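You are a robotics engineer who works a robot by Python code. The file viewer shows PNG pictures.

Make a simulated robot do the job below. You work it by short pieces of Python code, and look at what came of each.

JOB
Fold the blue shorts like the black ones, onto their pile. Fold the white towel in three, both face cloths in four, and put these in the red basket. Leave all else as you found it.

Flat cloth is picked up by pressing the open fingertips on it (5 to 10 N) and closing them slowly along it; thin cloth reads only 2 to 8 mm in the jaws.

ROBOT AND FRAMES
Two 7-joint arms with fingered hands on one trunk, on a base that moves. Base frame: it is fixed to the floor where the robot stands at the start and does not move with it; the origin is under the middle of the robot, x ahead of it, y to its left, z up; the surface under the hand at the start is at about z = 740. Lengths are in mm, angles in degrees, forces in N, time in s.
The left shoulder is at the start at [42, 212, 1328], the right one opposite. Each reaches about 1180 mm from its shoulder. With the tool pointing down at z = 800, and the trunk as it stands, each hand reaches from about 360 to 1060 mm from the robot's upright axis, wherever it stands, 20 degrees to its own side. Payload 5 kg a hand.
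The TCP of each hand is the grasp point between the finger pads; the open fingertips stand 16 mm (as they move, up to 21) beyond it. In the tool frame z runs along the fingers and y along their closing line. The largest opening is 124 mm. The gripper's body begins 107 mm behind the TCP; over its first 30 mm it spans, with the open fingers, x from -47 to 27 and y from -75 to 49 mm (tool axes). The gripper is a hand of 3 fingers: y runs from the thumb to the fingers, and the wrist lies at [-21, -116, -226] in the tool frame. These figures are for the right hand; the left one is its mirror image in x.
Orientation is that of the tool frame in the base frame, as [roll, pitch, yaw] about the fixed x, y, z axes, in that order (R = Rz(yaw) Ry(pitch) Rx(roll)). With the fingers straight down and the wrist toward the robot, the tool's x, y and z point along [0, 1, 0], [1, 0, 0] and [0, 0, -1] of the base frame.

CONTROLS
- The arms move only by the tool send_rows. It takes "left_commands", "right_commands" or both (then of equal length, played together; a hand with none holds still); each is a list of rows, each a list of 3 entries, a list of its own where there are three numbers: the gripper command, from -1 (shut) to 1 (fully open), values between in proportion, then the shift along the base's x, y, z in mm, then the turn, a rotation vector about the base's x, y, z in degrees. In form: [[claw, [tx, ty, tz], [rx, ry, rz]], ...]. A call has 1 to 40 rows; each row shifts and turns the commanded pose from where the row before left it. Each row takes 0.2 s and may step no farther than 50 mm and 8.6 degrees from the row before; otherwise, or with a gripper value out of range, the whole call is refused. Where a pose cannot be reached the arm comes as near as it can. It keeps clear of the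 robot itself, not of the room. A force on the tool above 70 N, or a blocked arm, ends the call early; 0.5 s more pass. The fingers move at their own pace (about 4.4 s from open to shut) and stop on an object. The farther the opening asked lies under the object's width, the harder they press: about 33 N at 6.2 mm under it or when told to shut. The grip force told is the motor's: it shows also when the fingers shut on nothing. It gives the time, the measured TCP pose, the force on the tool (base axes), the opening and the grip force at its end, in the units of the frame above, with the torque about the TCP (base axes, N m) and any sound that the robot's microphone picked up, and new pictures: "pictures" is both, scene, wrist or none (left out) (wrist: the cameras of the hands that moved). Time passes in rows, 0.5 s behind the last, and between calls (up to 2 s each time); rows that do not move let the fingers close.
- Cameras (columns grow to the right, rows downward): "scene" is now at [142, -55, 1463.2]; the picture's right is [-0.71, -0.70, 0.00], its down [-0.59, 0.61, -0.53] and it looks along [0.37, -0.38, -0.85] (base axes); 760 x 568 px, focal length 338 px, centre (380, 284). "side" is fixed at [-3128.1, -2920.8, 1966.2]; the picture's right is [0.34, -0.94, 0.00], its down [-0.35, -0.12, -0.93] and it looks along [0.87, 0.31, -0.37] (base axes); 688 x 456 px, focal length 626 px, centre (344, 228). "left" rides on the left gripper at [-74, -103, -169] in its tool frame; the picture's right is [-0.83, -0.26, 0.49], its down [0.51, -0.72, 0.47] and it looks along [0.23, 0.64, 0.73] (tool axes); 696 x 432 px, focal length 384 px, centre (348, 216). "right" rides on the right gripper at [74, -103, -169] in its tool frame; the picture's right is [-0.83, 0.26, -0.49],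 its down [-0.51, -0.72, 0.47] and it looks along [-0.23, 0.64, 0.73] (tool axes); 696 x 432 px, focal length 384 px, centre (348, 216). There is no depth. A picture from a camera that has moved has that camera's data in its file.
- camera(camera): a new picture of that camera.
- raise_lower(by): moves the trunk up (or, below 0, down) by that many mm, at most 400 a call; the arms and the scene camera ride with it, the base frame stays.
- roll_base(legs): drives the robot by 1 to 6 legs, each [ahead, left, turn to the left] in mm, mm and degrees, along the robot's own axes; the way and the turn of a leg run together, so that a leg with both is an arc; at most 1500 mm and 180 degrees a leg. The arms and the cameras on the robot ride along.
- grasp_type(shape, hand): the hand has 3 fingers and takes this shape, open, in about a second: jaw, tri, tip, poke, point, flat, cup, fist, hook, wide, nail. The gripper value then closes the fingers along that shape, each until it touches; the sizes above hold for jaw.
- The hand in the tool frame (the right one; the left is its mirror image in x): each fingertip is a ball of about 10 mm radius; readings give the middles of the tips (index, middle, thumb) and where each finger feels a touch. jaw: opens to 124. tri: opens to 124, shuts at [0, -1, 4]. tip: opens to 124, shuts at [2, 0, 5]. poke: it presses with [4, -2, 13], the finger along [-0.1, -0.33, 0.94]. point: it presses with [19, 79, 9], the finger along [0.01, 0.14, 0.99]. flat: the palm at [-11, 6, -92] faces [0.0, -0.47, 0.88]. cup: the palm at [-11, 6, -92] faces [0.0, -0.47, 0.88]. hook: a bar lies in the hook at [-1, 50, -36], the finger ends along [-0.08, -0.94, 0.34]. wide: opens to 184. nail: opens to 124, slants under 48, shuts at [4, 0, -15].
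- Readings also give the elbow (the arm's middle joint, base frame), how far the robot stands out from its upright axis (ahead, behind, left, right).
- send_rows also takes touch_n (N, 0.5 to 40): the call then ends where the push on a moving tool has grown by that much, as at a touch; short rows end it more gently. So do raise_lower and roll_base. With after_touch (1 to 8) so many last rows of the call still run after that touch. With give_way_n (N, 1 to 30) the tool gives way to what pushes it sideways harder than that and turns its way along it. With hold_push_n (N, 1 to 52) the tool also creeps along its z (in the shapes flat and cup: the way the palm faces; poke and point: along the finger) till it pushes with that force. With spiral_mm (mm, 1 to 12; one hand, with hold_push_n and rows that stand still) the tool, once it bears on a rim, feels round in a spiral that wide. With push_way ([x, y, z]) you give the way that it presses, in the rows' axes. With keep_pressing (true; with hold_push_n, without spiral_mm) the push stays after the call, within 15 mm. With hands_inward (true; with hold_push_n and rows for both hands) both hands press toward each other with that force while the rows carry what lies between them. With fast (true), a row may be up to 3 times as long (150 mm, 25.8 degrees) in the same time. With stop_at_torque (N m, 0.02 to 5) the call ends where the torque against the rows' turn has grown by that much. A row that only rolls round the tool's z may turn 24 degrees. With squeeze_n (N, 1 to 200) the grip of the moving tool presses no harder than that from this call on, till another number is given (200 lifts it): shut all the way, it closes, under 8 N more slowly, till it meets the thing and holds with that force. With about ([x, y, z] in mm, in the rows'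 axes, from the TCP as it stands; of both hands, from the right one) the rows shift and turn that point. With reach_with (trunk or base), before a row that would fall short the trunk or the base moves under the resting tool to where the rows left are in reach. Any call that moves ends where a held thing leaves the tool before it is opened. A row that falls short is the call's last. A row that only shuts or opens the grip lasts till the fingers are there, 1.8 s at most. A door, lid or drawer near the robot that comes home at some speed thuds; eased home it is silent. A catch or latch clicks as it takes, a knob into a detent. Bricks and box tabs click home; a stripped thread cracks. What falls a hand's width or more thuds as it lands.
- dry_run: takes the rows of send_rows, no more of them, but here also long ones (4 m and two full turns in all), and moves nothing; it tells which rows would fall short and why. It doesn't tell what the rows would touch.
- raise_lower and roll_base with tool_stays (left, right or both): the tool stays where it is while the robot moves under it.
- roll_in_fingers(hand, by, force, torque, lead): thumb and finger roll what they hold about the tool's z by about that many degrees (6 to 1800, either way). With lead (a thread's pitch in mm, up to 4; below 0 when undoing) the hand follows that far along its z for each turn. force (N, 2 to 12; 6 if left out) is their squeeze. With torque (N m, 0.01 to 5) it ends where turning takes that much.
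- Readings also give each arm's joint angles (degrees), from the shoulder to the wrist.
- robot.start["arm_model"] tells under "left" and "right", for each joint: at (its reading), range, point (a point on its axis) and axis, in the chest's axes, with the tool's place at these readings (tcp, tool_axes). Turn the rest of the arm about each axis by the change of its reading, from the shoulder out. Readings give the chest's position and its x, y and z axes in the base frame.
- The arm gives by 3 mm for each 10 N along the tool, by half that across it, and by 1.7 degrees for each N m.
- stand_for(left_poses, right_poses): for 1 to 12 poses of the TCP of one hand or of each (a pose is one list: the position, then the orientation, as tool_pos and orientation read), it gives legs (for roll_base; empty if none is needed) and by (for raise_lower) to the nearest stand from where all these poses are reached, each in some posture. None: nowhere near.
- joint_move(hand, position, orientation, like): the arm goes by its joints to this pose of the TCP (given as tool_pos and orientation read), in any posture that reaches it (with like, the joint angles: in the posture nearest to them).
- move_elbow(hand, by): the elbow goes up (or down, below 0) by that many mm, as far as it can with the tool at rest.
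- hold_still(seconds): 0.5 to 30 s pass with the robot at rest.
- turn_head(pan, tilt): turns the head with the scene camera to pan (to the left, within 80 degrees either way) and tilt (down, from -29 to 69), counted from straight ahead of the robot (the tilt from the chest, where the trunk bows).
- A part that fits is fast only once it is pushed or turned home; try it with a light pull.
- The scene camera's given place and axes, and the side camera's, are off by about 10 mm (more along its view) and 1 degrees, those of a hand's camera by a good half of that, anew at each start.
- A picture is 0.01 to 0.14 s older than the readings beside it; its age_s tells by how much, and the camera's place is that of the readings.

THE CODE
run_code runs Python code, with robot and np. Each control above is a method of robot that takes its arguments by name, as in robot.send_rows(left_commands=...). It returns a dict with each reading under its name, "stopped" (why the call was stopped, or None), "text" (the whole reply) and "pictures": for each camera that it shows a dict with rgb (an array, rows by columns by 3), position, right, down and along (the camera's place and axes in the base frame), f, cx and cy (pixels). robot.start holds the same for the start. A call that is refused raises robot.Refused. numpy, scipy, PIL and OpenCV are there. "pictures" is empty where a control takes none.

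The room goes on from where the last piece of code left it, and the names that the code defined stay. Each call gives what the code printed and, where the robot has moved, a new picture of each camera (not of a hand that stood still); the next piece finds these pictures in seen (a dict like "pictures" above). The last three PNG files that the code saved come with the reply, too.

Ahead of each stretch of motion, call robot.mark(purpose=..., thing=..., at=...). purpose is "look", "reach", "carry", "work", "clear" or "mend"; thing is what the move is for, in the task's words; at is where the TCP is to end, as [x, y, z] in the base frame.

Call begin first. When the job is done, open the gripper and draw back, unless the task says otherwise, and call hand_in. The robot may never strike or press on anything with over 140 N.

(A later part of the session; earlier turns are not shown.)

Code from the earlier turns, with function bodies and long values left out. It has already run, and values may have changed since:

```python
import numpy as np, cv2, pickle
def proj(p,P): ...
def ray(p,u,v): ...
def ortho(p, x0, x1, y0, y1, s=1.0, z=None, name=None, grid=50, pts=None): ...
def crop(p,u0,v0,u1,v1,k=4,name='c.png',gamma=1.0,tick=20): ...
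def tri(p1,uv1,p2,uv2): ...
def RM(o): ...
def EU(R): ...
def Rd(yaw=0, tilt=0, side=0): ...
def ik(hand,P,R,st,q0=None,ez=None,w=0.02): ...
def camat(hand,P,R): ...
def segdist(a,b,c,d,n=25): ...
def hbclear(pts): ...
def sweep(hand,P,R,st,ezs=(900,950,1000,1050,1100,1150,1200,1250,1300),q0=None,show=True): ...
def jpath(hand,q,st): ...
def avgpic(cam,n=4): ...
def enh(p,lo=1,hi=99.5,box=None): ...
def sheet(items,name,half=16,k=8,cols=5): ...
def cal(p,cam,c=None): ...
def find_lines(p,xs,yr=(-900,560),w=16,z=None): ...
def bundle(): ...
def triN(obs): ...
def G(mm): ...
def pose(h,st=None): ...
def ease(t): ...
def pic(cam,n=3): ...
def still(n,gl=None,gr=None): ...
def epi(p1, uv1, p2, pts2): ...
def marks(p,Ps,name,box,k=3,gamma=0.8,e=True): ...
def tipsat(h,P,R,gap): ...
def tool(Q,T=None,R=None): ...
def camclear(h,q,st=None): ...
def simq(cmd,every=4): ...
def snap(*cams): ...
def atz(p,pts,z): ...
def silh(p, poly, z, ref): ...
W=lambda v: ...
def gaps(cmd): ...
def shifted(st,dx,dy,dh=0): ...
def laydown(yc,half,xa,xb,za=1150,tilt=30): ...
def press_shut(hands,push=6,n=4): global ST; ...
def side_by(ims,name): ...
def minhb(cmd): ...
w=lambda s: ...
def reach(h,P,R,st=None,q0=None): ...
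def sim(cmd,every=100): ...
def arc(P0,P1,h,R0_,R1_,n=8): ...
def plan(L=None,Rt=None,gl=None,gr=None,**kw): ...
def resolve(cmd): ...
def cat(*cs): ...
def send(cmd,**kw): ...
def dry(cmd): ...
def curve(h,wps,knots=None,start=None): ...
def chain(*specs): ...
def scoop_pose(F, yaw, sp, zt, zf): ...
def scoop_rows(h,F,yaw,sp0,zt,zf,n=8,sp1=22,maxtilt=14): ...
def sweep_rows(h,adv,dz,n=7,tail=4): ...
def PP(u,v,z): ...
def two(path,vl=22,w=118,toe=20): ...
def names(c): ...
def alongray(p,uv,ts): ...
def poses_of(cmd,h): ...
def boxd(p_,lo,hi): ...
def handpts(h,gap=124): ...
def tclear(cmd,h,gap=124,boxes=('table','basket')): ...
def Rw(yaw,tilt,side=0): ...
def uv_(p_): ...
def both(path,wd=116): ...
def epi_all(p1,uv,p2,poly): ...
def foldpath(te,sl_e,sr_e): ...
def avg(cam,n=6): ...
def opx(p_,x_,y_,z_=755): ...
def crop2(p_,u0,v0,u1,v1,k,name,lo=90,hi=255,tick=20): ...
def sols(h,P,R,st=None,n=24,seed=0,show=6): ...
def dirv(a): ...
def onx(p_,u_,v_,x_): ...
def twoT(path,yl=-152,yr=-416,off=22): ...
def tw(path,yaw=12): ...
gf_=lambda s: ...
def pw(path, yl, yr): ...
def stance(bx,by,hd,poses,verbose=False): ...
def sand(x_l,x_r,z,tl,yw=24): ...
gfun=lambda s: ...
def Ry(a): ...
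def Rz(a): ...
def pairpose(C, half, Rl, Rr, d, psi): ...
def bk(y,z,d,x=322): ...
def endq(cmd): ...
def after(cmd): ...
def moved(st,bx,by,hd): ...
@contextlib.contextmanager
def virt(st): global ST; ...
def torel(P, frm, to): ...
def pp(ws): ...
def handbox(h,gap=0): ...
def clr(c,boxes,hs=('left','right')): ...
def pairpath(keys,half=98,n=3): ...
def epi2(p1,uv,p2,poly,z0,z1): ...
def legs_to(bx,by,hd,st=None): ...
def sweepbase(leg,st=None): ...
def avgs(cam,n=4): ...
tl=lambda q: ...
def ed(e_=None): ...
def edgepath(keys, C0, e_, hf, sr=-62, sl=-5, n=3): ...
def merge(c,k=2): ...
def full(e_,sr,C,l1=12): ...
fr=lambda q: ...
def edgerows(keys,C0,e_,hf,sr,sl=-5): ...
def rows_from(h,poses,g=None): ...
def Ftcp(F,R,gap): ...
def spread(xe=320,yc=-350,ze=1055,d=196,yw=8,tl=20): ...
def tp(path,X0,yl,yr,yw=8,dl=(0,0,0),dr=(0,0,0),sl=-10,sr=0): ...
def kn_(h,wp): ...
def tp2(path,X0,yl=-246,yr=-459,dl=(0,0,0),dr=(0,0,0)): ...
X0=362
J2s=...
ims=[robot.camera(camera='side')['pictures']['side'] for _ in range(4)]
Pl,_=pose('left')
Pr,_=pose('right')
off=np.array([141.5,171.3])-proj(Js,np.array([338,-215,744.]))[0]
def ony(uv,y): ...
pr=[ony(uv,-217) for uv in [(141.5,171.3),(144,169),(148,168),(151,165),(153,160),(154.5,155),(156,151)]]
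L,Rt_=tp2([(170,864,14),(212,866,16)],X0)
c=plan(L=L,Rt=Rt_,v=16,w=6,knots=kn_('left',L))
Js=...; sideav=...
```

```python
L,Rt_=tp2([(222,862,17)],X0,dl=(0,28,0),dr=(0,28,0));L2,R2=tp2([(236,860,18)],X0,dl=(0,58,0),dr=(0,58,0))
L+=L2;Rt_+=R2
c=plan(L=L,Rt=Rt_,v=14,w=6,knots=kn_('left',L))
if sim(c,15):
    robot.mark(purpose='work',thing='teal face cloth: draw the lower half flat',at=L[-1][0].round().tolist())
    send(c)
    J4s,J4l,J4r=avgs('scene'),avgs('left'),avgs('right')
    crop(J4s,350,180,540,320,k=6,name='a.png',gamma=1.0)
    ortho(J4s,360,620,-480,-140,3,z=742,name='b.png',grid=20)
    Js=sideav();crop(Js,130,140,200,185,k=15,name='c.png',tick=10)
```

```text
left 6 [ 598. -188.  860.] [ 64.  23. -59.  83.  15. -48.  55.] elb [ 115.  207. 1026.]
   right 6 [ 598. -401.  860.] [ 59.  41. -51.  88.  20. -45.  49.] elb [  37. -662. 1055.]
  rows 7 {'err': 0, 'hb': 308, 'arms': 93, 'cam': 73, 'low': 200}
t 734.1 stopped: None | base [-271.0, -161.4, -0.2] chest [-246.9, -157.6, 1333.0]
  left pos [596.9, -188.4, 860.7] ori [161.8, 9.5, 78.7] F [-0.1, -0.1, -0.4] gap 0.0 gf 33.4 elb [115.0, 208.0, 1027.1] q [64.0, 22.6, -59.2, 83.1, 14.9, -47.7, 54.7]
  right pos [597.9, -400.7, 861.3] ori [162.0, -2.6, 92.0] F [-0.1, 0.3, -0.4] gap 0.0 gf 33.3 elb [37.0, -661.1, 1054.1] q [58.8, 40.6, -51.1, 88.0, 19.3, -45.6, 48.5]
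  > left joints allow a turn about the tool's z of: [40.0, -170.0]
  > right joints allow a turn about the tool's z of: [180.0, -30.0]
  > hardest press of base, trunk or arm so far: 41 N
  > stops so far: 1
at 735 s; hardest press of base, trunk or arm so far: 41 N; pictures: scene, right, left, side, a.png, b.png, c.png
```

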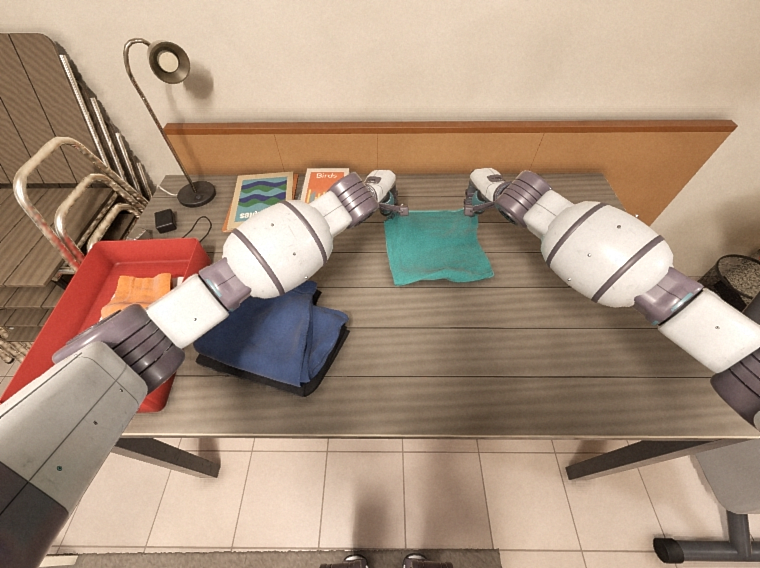

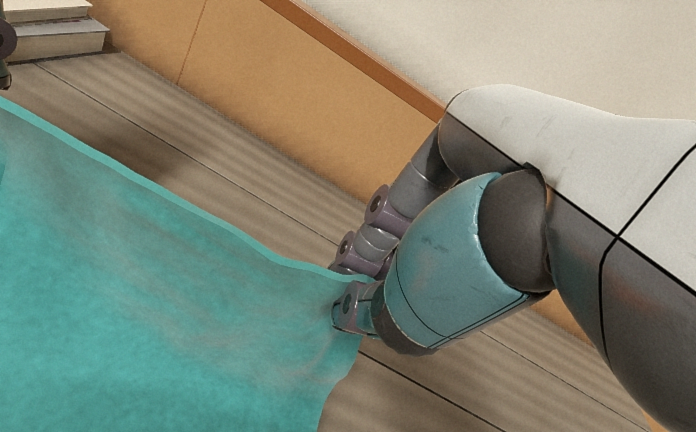

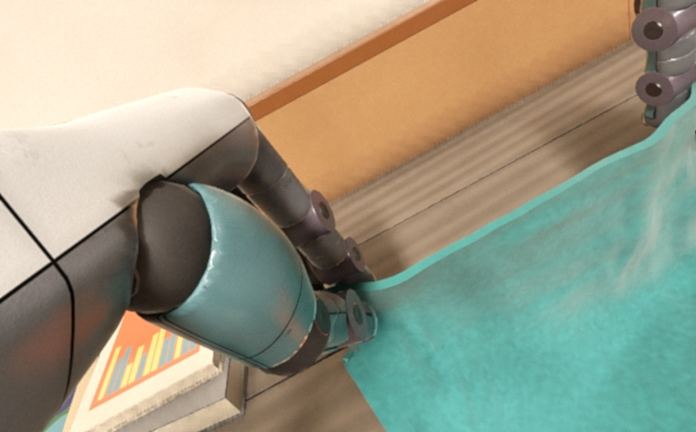

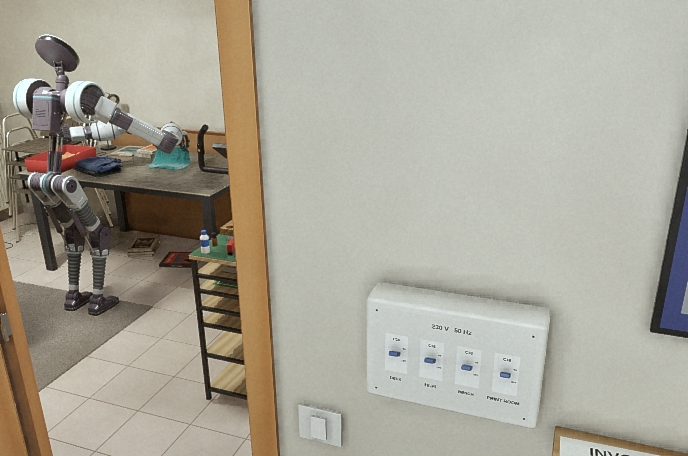

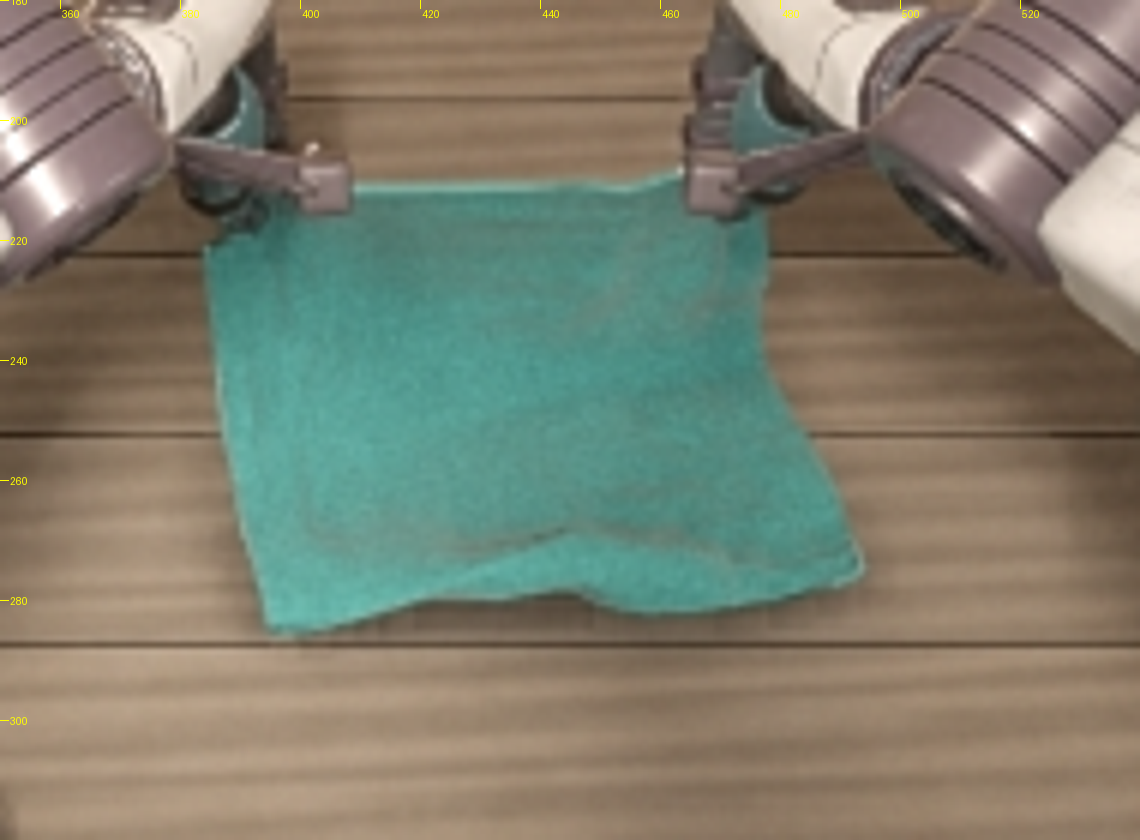

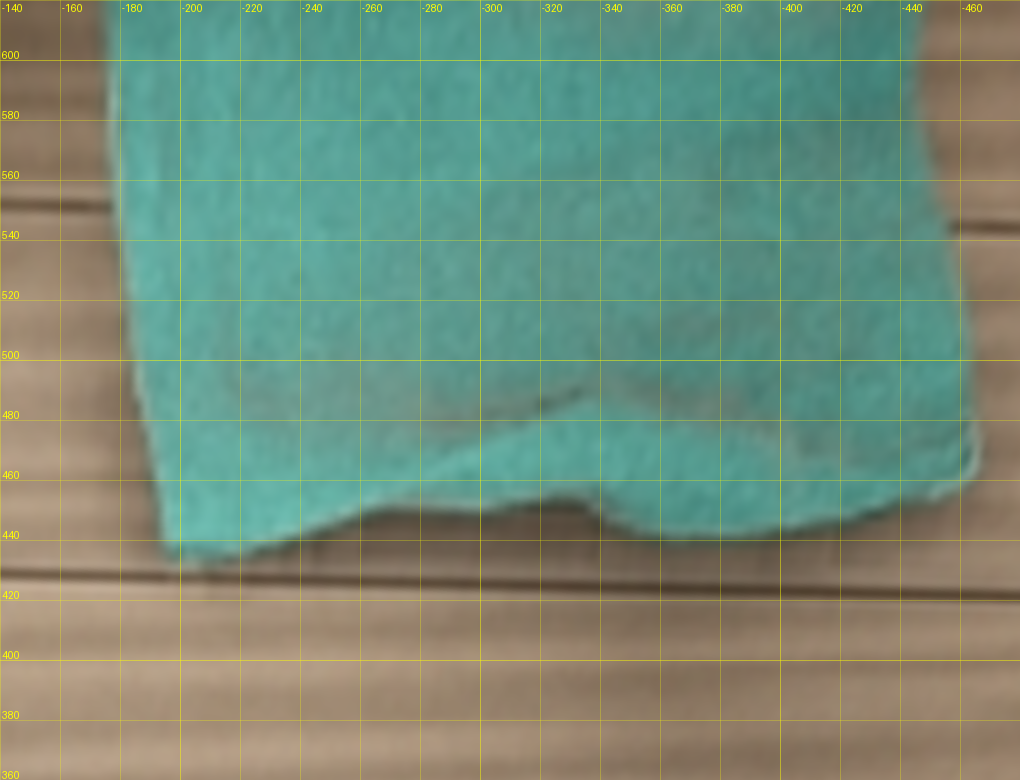

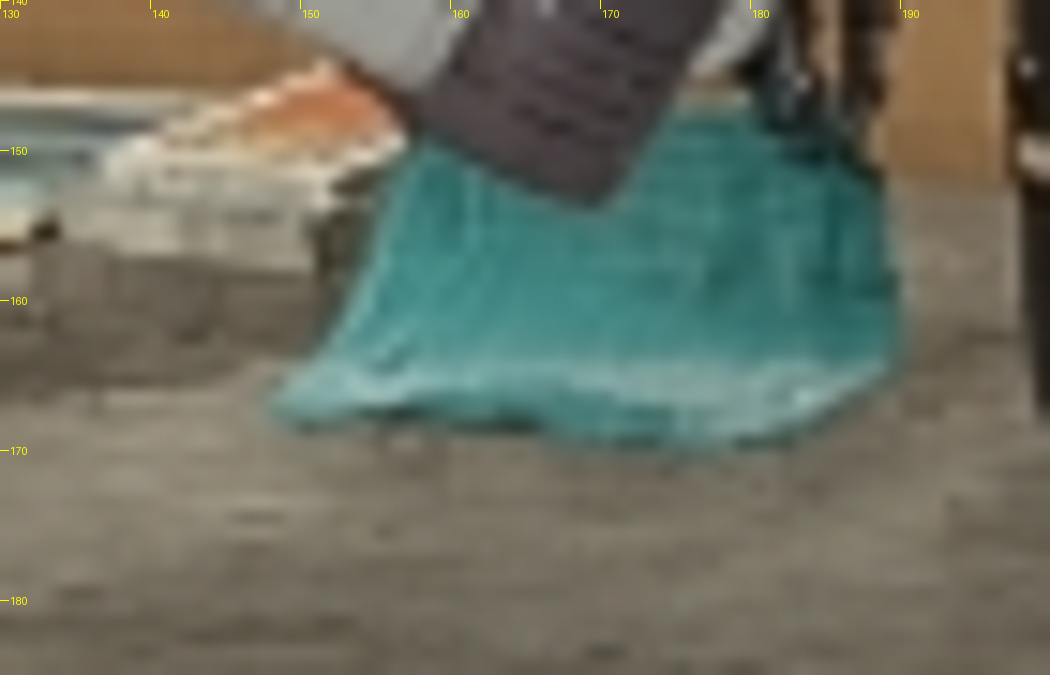

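```python
def fp(path,A,psi,dL=-8,eL=29,eR=242):
    e1=np.array([np.cos(np.radians(psi)),np.sin(np.radians(psi)),0]);e2=np.array([e1[1],-e1[0],0]);A=np.array([A[0],A[1],0.])
    L=[];Rt=[]
    for d_,z_,tl in path:
        k=np.clip((151-d_)/100,0,1)
        L.append((A+(d_+dL*k)*e1+eL*e2+[0,0,z_],Rw(-8+psi,tl,-10)));Rt.append((A+d_*e1+eR*e2+[0,0,z_],Rw(1+psi,tl,3)))
    return L,Rt
L,Rt_=fp([(155,857,18),(145,852,18),(129,843,19),(108,829,22)],(433,-195),6.5)
La,Ra_=fp([(80,807,27),(56,789,32),(37,779,35),(22,776,35)],(433,-195),6.5)
print([(a[0].round(),b[0].round()) for a,b in zip(L+La,Rt_+Ra_)])
print(sim(plan(L=L+La,Rt=Rt_+Ra_,v=16,w=6,knots=kn_('left',L+La)),6))
c=plan(L=L,Rt=Rt_,v=14,w=5,knots=kn_('left',L))
if sim(c,15):
    robot.mark(purpose='work',thing='teal face cloth: first fold',at=L[-1][0].round().tolist())
    send(c)
    J5s=avgs('scene')
    crop(J5s,350,180,540,320,k=6,name='a.png',gamma=1.0)
    ortho(J5s,360,620,-490,-150,3,z=742,name='b.png',grid=20)
    Js=sideav();crop(Js,130,140,200,185,k=15,name='c.png',tick=10)
```

```text
[(array([ 590., -206.,  857.]), array([ 614., -418.,  857.])), (array([ 580., -207.,  852.]), array([ 604., -419.,  852.])), (array([ 563., -209.,  843.]), array([ 589., -421.,  843.])), (array([ 540., -212.,  829.]), array([ 568., -423.,  829.])), (array([ 510., -215.,  807.]), array([ 540., -426.,  807.])), (array([ 484., -218.,  789.]), array([ 516., -429.,  789.])), (array([ 465., -221.,  779.]), array([ 497., -431.,  779.])), (array([ 450., -222.,  776.]), array([ 482., -433.,  776.]))]
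   left 5 [ 577. -208.  851.] [ 61.  20. -58.  85.   5. -55.  63.] elb [ 102.  184. 1003.]
   right 5 [ 602. -419.  851.] [ 61.  43. -54.  85.  29. -37.  40.] elb [  36. -678. 1072.]
   left 11 [ 516. -215.  811.] [ 51.  21. -58.  92. -13. -52.  71.] elb [ 41. 197. 955.]
   right 11 [ 545. -426.  811.] [ 46.  45. -45.  92.  10. -30.  50.] elb [ -39. -689. 1024.]
   left 17 [ 464. -221.  779.] [ 42.  21. -58.  95. -34. -48.  81.] elb [-22. 197. 917.]
   right 17 [ 496. -431.  779.] [ 29.  40. -30.  95.  -9. -20.  55.] elb [-125. -663.  962.]
   left 20 [ 450. -222.  776.] [ 41.  21. -58.  96. -35. -49.  82.] elb [-31. 200. 914.]
   right 20 [ 482. -433.  776.] [ 27.  40. -29.  96. -10. -20.  55.] elb [-138. -665.  960.]
  rows 21 {'err': 0, 'hb': 308, 'arms': 93, 'cam': 42, 'low': 66}
True
   left 10 [ 540. -212.  829.] [ 55.  21. -58.  90.  -4. -54.  67.] elb [ 69. 194. 976.]
   right 10 [ 568. -423.  829.] [ 53.  45. -50.  89.  19. -33.  45.] elb [  -5. -690. 1049.]
  rows 11 {'err': 0, 'hb': 315, 'arms': 93, 'cam': 59, 'low': 152}
t 737.3 stopped: None | base [-271.0, -161.4, -0.2] chest [-246.8, -157.6, 1332.6]
  left pos [540.8, -211.7, 829.0] ori [157.7, 9.5, 84.9] F [0.1, -0.7, -0.7] gap 0.0 gf 33.4 elb [68.0, 192.0, 973.8] q [55.1, 20.6, -57.7, 90.2, -4.4, -53.9, 67.3]
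  right pos [568.0, -423.1, 828.3] ori [158.2, -2.8, 98.4] F [-0.1, 0.2, 0.1] gap 0.0 gf 32.9 elb [-3.1, -689.9, 1050.9] q [53.6, 45.2, -50.9, 89.3, 19.5, -33.6, 46.1]
  > left joints allow a turn about the tool's z of: [350.0, -160.0]
  > right joints allow a turn about the tool's z of: [210.0, -30.0]
  > hardest press of base, trunk or arm so far: 41 N
  > stops so far: 1
at 737 s; hardest press of base, trunk or arm so far: 41 N; pictures: scene, right, left, side, a.png, b.png, c.png
```

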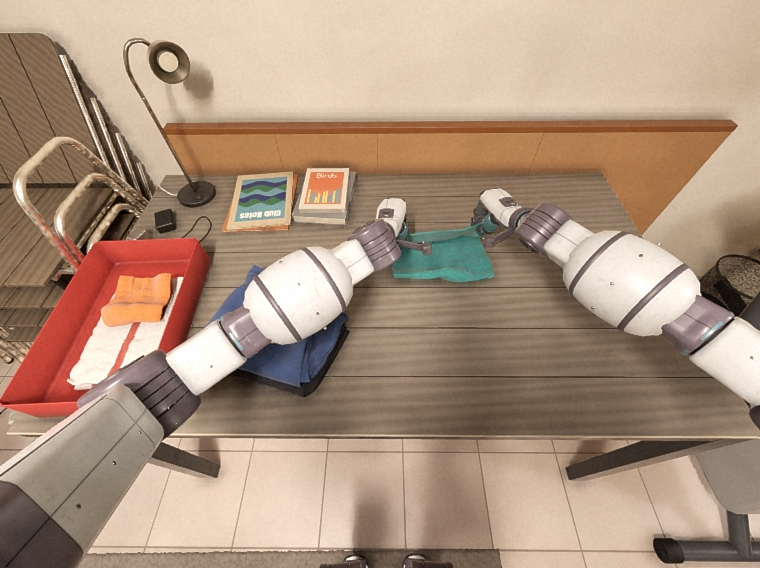

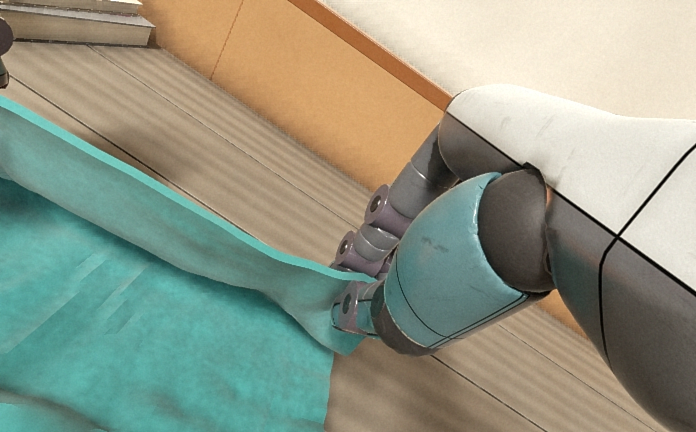

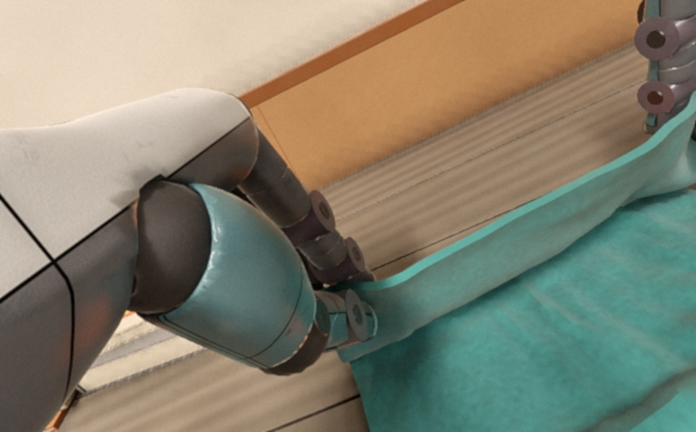

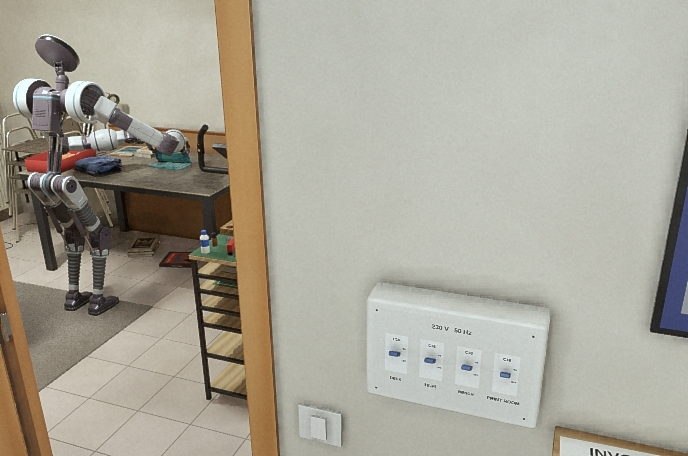

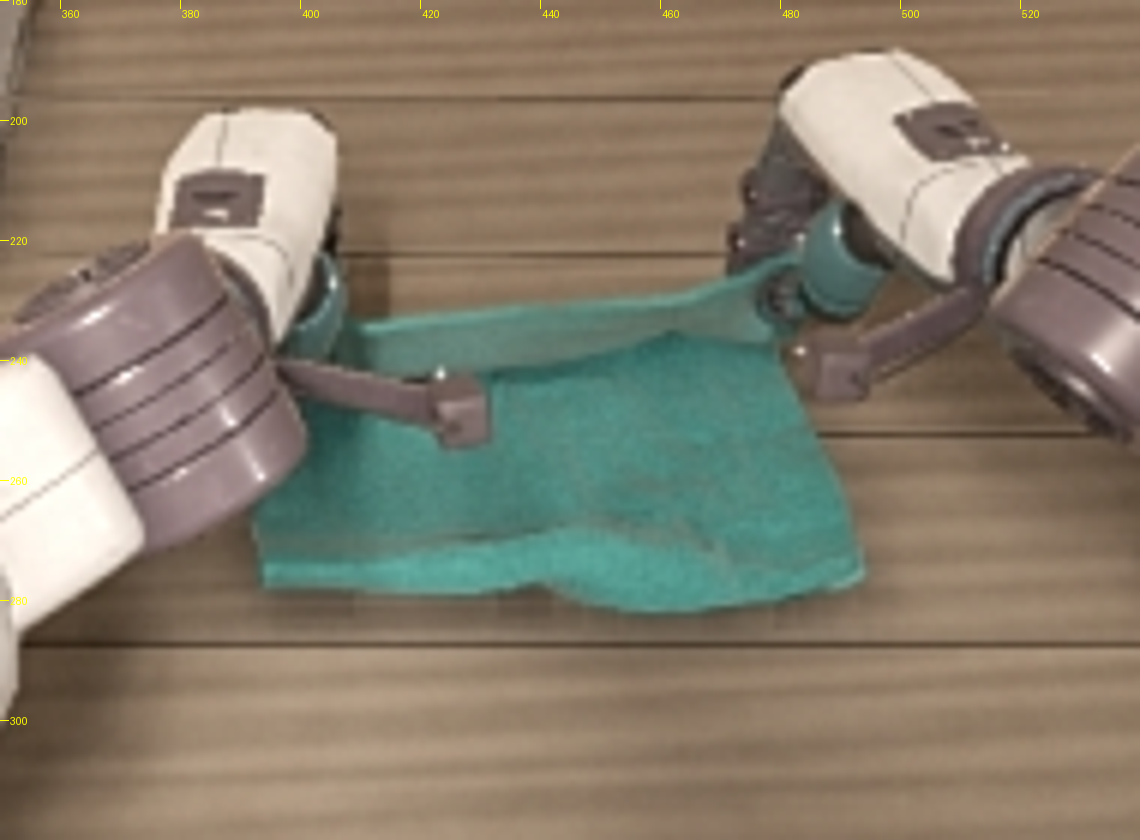

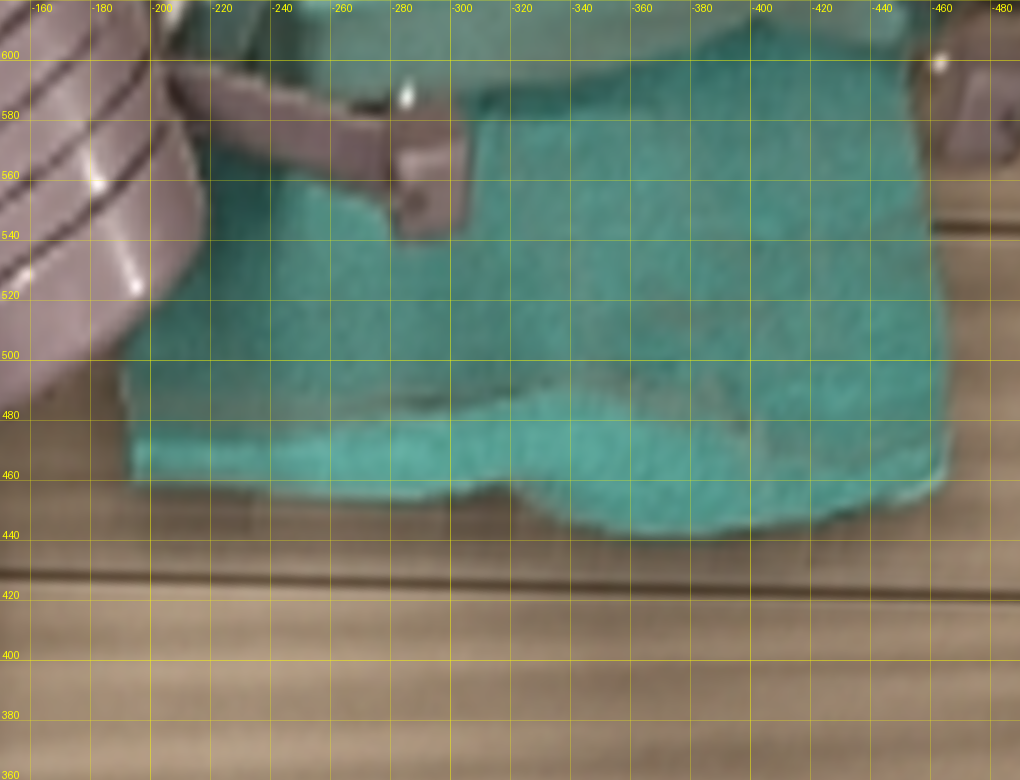

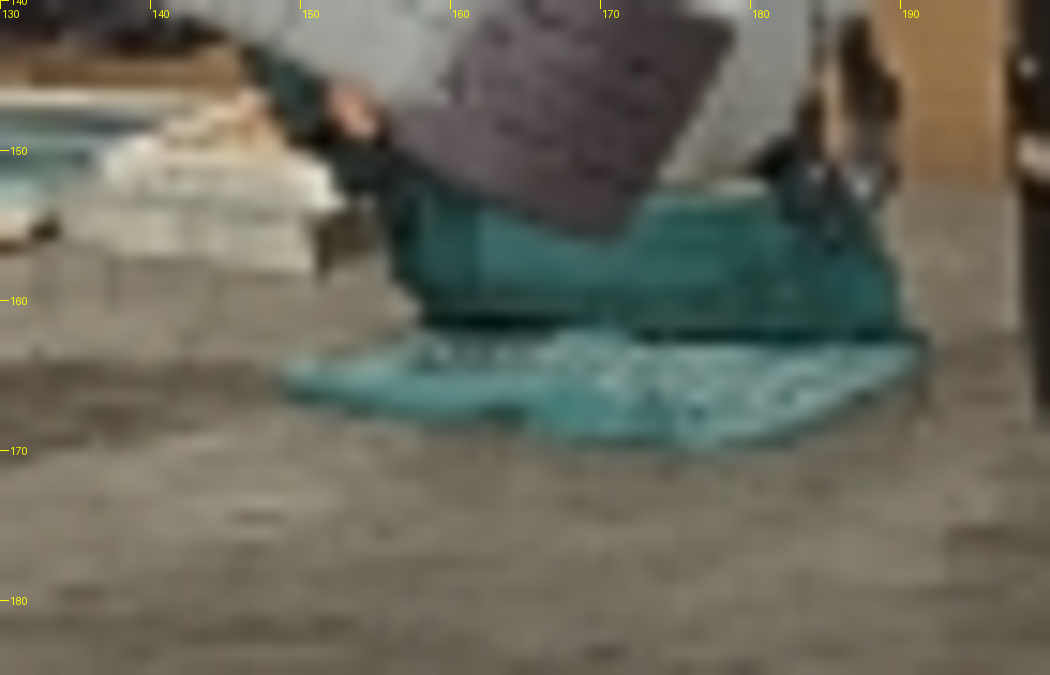

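```python
L,Rt_=fp([(92,817,22),(76,806,22)],(433,-195),6.5)
c=plan(L=L,Rt=Rt_,v=14,w=5,knots=kn_('left',L))
if sim(c,15):
    robot.mark(purpose='work',thing='teal face cloth: first fold',at=L[-1][0].round().tolist())
    send(c)
    J6s,J6l,J6r=avgs('scene'),avgs('left'),avgs('right')
    crop(J6l,280,200,696,432,k=3,name='a.png',gamma=1.0)
    crop(J6r,0,200,416,432,k=3,name='b.png',gamma=1.0)
    ortho(J6s,360,620,-490,-150,3,z=742,name='c.png',grid=20)
```

```text
left 4 [ 506. -216.  806.] [ 52.  21. -58.  93.  -8. -55.  69.] elb [ 45. 198. 958.]
   right 4 [ 536. -427.  806.] [ 49.  47. -49.  92.  15. -33.  49.] elb [ -31. -699. 1040.]
  rows 5 {'err': 0, 'hb': 299, 'arms': 94, 'cam': 56, 'low': 131}
t 738.8 stopped: None | base [-271.0, -161.4, -0.2] chest [-246.9, -157.6, 1332.7]
  left pos [506.1, -216.2, 806.5] ori [157.6, 9.0, 84.9] F [0.3, -0.4, -0.4] gap 0.0 gf 33.2 elb [46.0, 197.0, 958.9] q [51.8, 21.2, -58.7, 93.1, -8.3, -55.0, 69.3]
  right pos [536.2, -427.6, 806.7] ori [157.7, -2.7, 98.4] F [0.1, 0.3, 0.2] gap 0.0 gf 33.3 elb [-32.1, -697.9, 1038.2] q [48.2, 46.4, -48.4, 92.4, 14.7, -32.8, 48.9]
  > left joints allow a turn about the tool's z of: [350.0, -160.0]
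  > right joints allow a turn about the tool's z of: [220.0, -30.0]
  > hardest press of base, trunk or arm so far: 41 N
  > stops so far: 1
at 739 s; hardest press of base, trunk or arm so far: 41 N; pictures: scene, right, left, side, a.png, b.png, c.png
```

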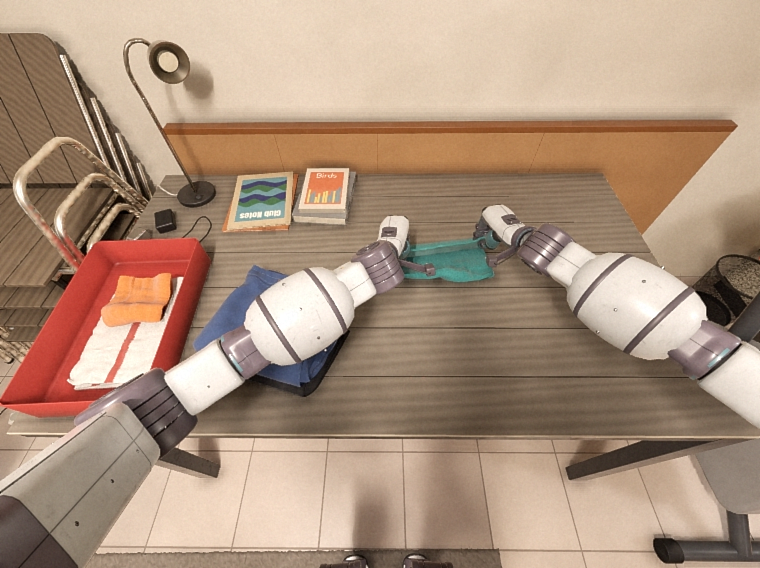

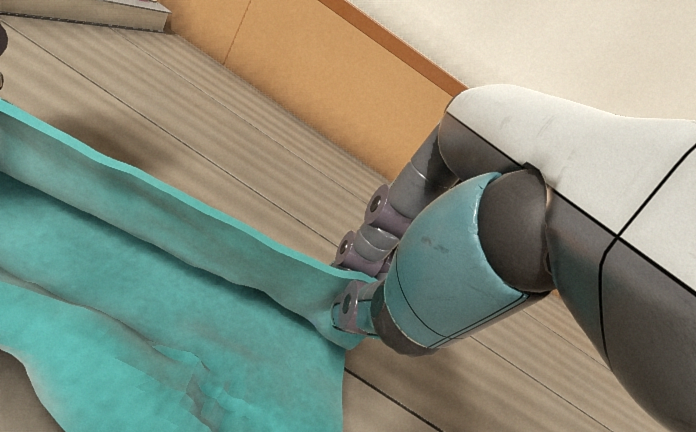

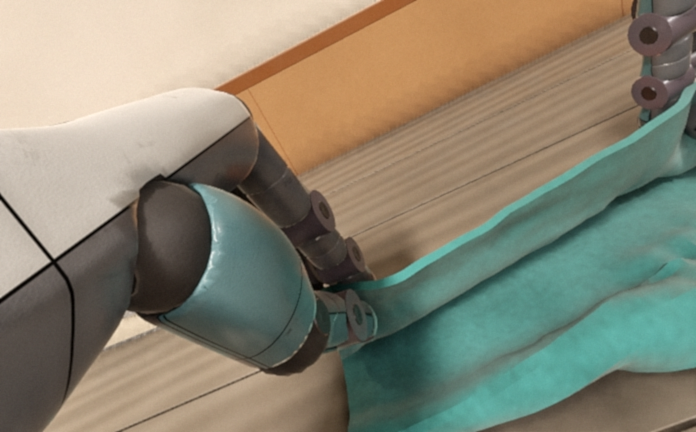

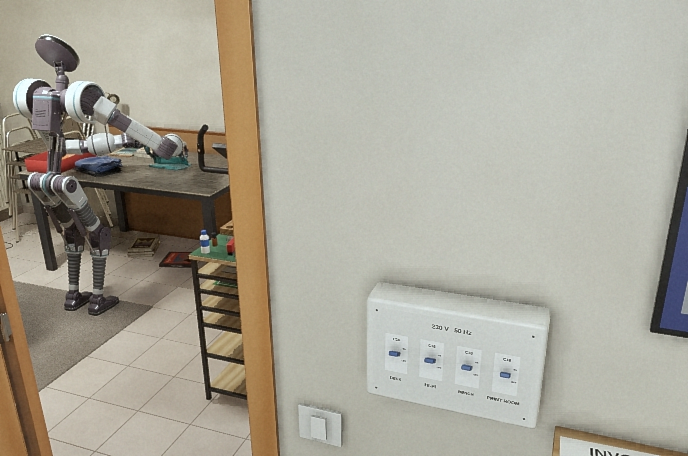

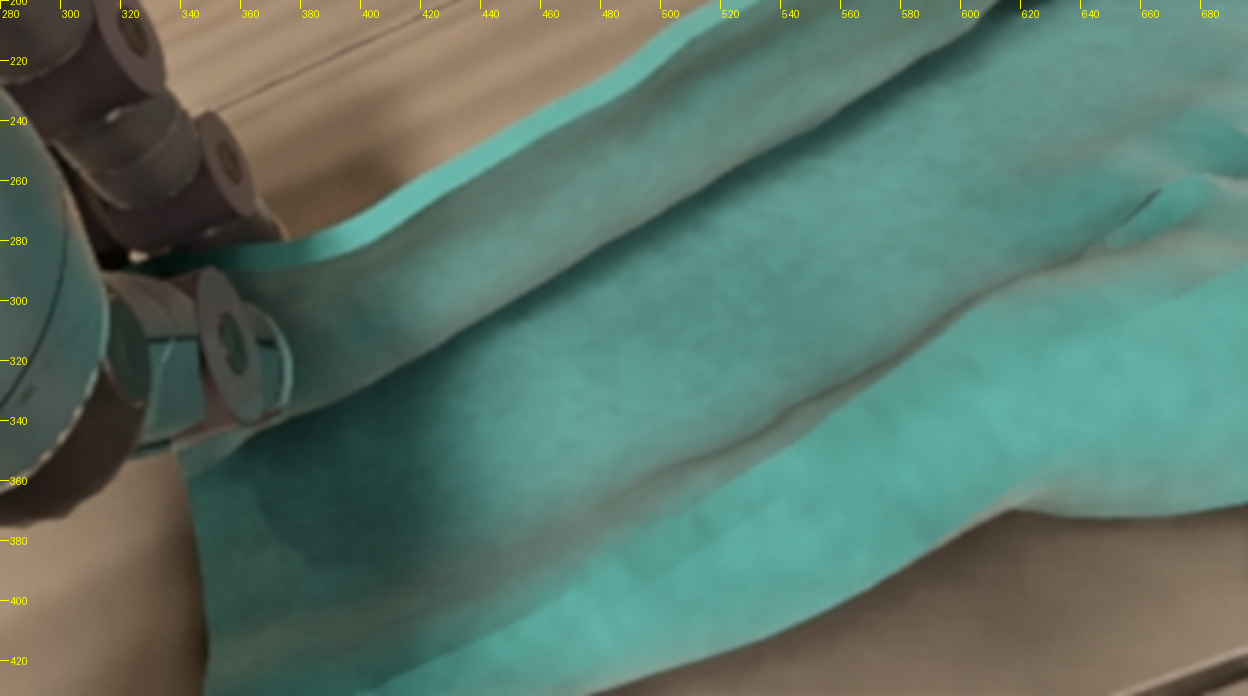

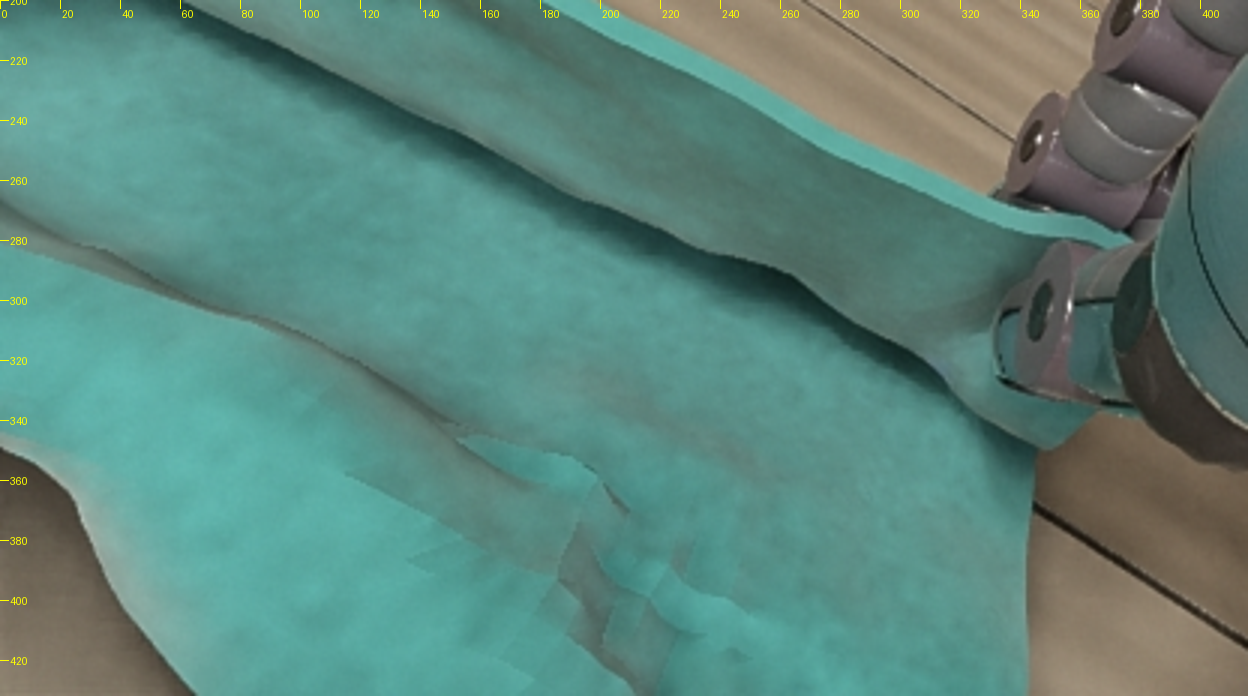

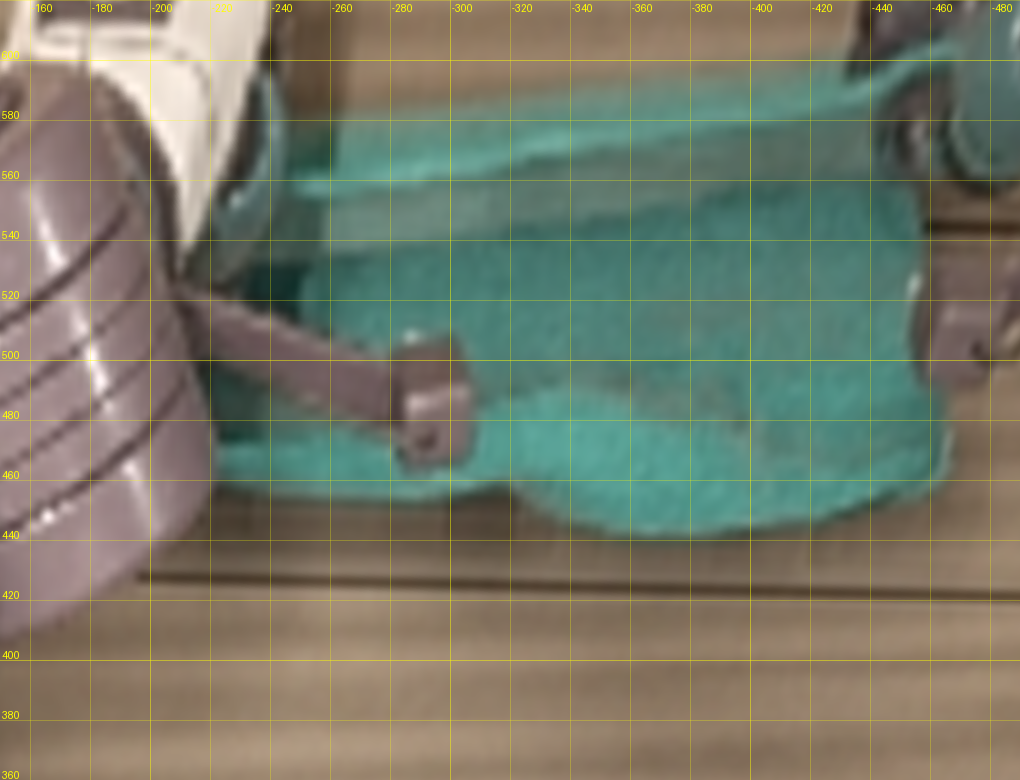

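```python
def tp3(path,yl=-224,yr=-437,dL=0):
    L=[];Rt=[]
    for x_,z_,tl in path:
        L.append((np.array([x_+dL,yl,z_]),Rw(-8,tl,-10)));Rt.append((np.array([x_,yr,z_]),Rw(1,tl,3)))
    return L,Rt
UP=[(532,860,18),(555,930,12),(580,990,6),(600,1020,2)]
LAND2=[(575,1003,0),(540,990,-1),(505,970,-2),(470,942,-4),(440,908,-6),(417,878,-8),(405,862,-9)]
BACK2=[(411,856,-10),(427,845,-13),(450,828,-18),(476,807,-23),(500,789,-27),(519,779,-30),(534,776,-30)]
L,Rt_=tp3(UP+LAND2+BACK2)
c=plan(L=L,Rt=Rt_,v=30,w=6,knots=kn_('left',L))
print(sim(c,4))
```

```text
left 3 [ 516. -220.  825.] [ 55.  22. -59.  93.  -2. -55.  66.] elb [ 63. 201. 974.]
   right 3 [ 533. -432.  825.] [ 49.  47. -48.  95.  16. -37.  50.] elb [ -31. -704. 1045.]
   left 7 [ 541. -224.  887.] [ 63.  22. -59.  92.  14. -58.  57.] elb [ 109.  206. 1020.]
   right 7 [ 538. -437.  887.] [ 55.  48. -48.  98.  24. -50.  48.] elb [  -7. -711. 1072.]
   left 11 [ 576. -224.  983.] [ 73.  20. -57.  87.  31. -69.  50.] elb [ 166.  184. 1084.]
   right 11 [ 576. -437.  983.] [ 68.  46. -48.  93.  41. -64.  38.] elb [  58. -694. 1120.]
   left 15 [ 546. -224.  993.] [ 75.  19. -56.  89.  37. -76.  49.] elb [ 173.  182. 1094.]
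   right 15 [ 546. -437.  993.] [ 70.  46. -49.  94.  47. -72.  36.] elb [  63. -698. 1133.]
   left 19 [ 454. -224.  925.] [ 67.  23. -58.  99.  34. -80.  55.] elb [ 132.  210. 1049.]
   right 19 [ 454. -437.  925.] [ 62.  52. -49. 105.  46. -71.  43.] elb [   4. -733. 1117.]
   left 23 [ 425. -224.  846.] [ 64.  22. -60.  95.  37. -79.  55.] elb [ 115.  203. 1024.]
   right 23 [ 425. -437.  846.] [ 58.  51. -52. 101.  48. -71.  41.] elb [  -3. -724. 1096.]
   left 27 [ 487. -224.  798.] [ 69.  13. -59.  70.  47. -78.  43.] elb [ 153.  133. 1045.]
   right 27 [ 487. -437.  798.] [ 66.  39. -55.  77.  55. -76.  29.] elb [  74. -651. 1083.]
   left 31 [ 526. -224.  777.] [ 73.   7. -58.  53.  51. -77.  34.] elb [ 177.   80. 1069.]
   right 31 [ 526. -437.  777.] [ 70.  32. -56.  61.  57. -78.  22.] elb [ 118. -598. 1087.]
   left 33 [ 534. -224.  776.] [ 74.   6. -58.  50.  51. -76.  33.] elb [ 180.   72. 1073.]
   right 33 [ 534. -437.  776.] [ 71.  31. -56.  59.  57. -77.  21.] elb [ 124. -591. 1089.]
  rows 34 {'err': 0, 'hb': 260, 'arms': 69, 'cam': 56, 'low': 133}
True
at 739 s; hardest press of base, trunk or arm so far: 41 N; pictures: none, as the robot has not moved
```

```python
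L,Rt_=tp3([(528,860,18),(540,930,12),(555,990,6),(570,1022,2)])
c=plan(L=L,Rt=Rt_,v=28,w=5,knots=kn_('left',L),tail=2)
if sim(c,15):
    robot.mark(purpose='mend',thing='teal face cloth: lift the rolled-under hem free',at=L[-1][0].round().tolist())
    send(c)
    K0s,K0l,K0r=avgs('scene'),avgs('left'),avgs('right')
    crop(K0s,370,120,540,290,k=6,name='a.png',gamma=1.0)
    Js=sideav();crop(Js,140,115,205,180,k=14,name='b.png',tick=10)
    side_by([crop(K0l,340,200,696,432,k=2,name='c.png'),crop(K0r,0,200,356,432,k=2,name='c.png')],'c.png')
```

```text
left 13 [ 570. -224. 1022.] [ 77.  19. -55.  87.  36. -75.  48.] elb [ 182.  176. 1107.]
   right 13 [ 570. -437. 1022.] [ 72.  45. -48.  92.  46. -71.  35.] elb [  75. -690. 1140.]
  rows 14 {'err': 0, 'hb': 289, 'arms': 86, 'cam': 57, 'low': 135}
t 741.6 stopped: None | base [-271.0, -161.4, -0.2] chest [-246.9, -157.7, 1332.8]
  left pos [569.8, -224.5, 1021.2] ori [177.7, 10.4, 81.6] F [0.2, -0.2, -0.5] gap 0.0 gf 32.8 elb [181.8, 178.1, 1107.9] q [77.0, 18.8, -55.4, 87.0, 36.4, -74.7, 48.6]
  right pos [569.7, -436.3, 1021.4] ori [177.9, -3.1, 91.4] F [-0.2, 0.6, -0.2] gap 0.0 gf 33.7 elb [74.2, -691.9, 1141.9] q [72.7, 45.3, -48.5, 92.5, 46.7, -70.5, 35.5]
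  > left joints allow a turn about the tool's z of: [130.0, -140.0]
  > right joints allow a turn about the tool's z of: [150.0, -180.0]
  > hardest press of base, trunk or arm so far: 41 N
  > stops so far: 1
at 745 s; hardest press of base, trunk or arm so far: 41 N; pictures: scene, right, left, side, a.png, b.png, c.png
```

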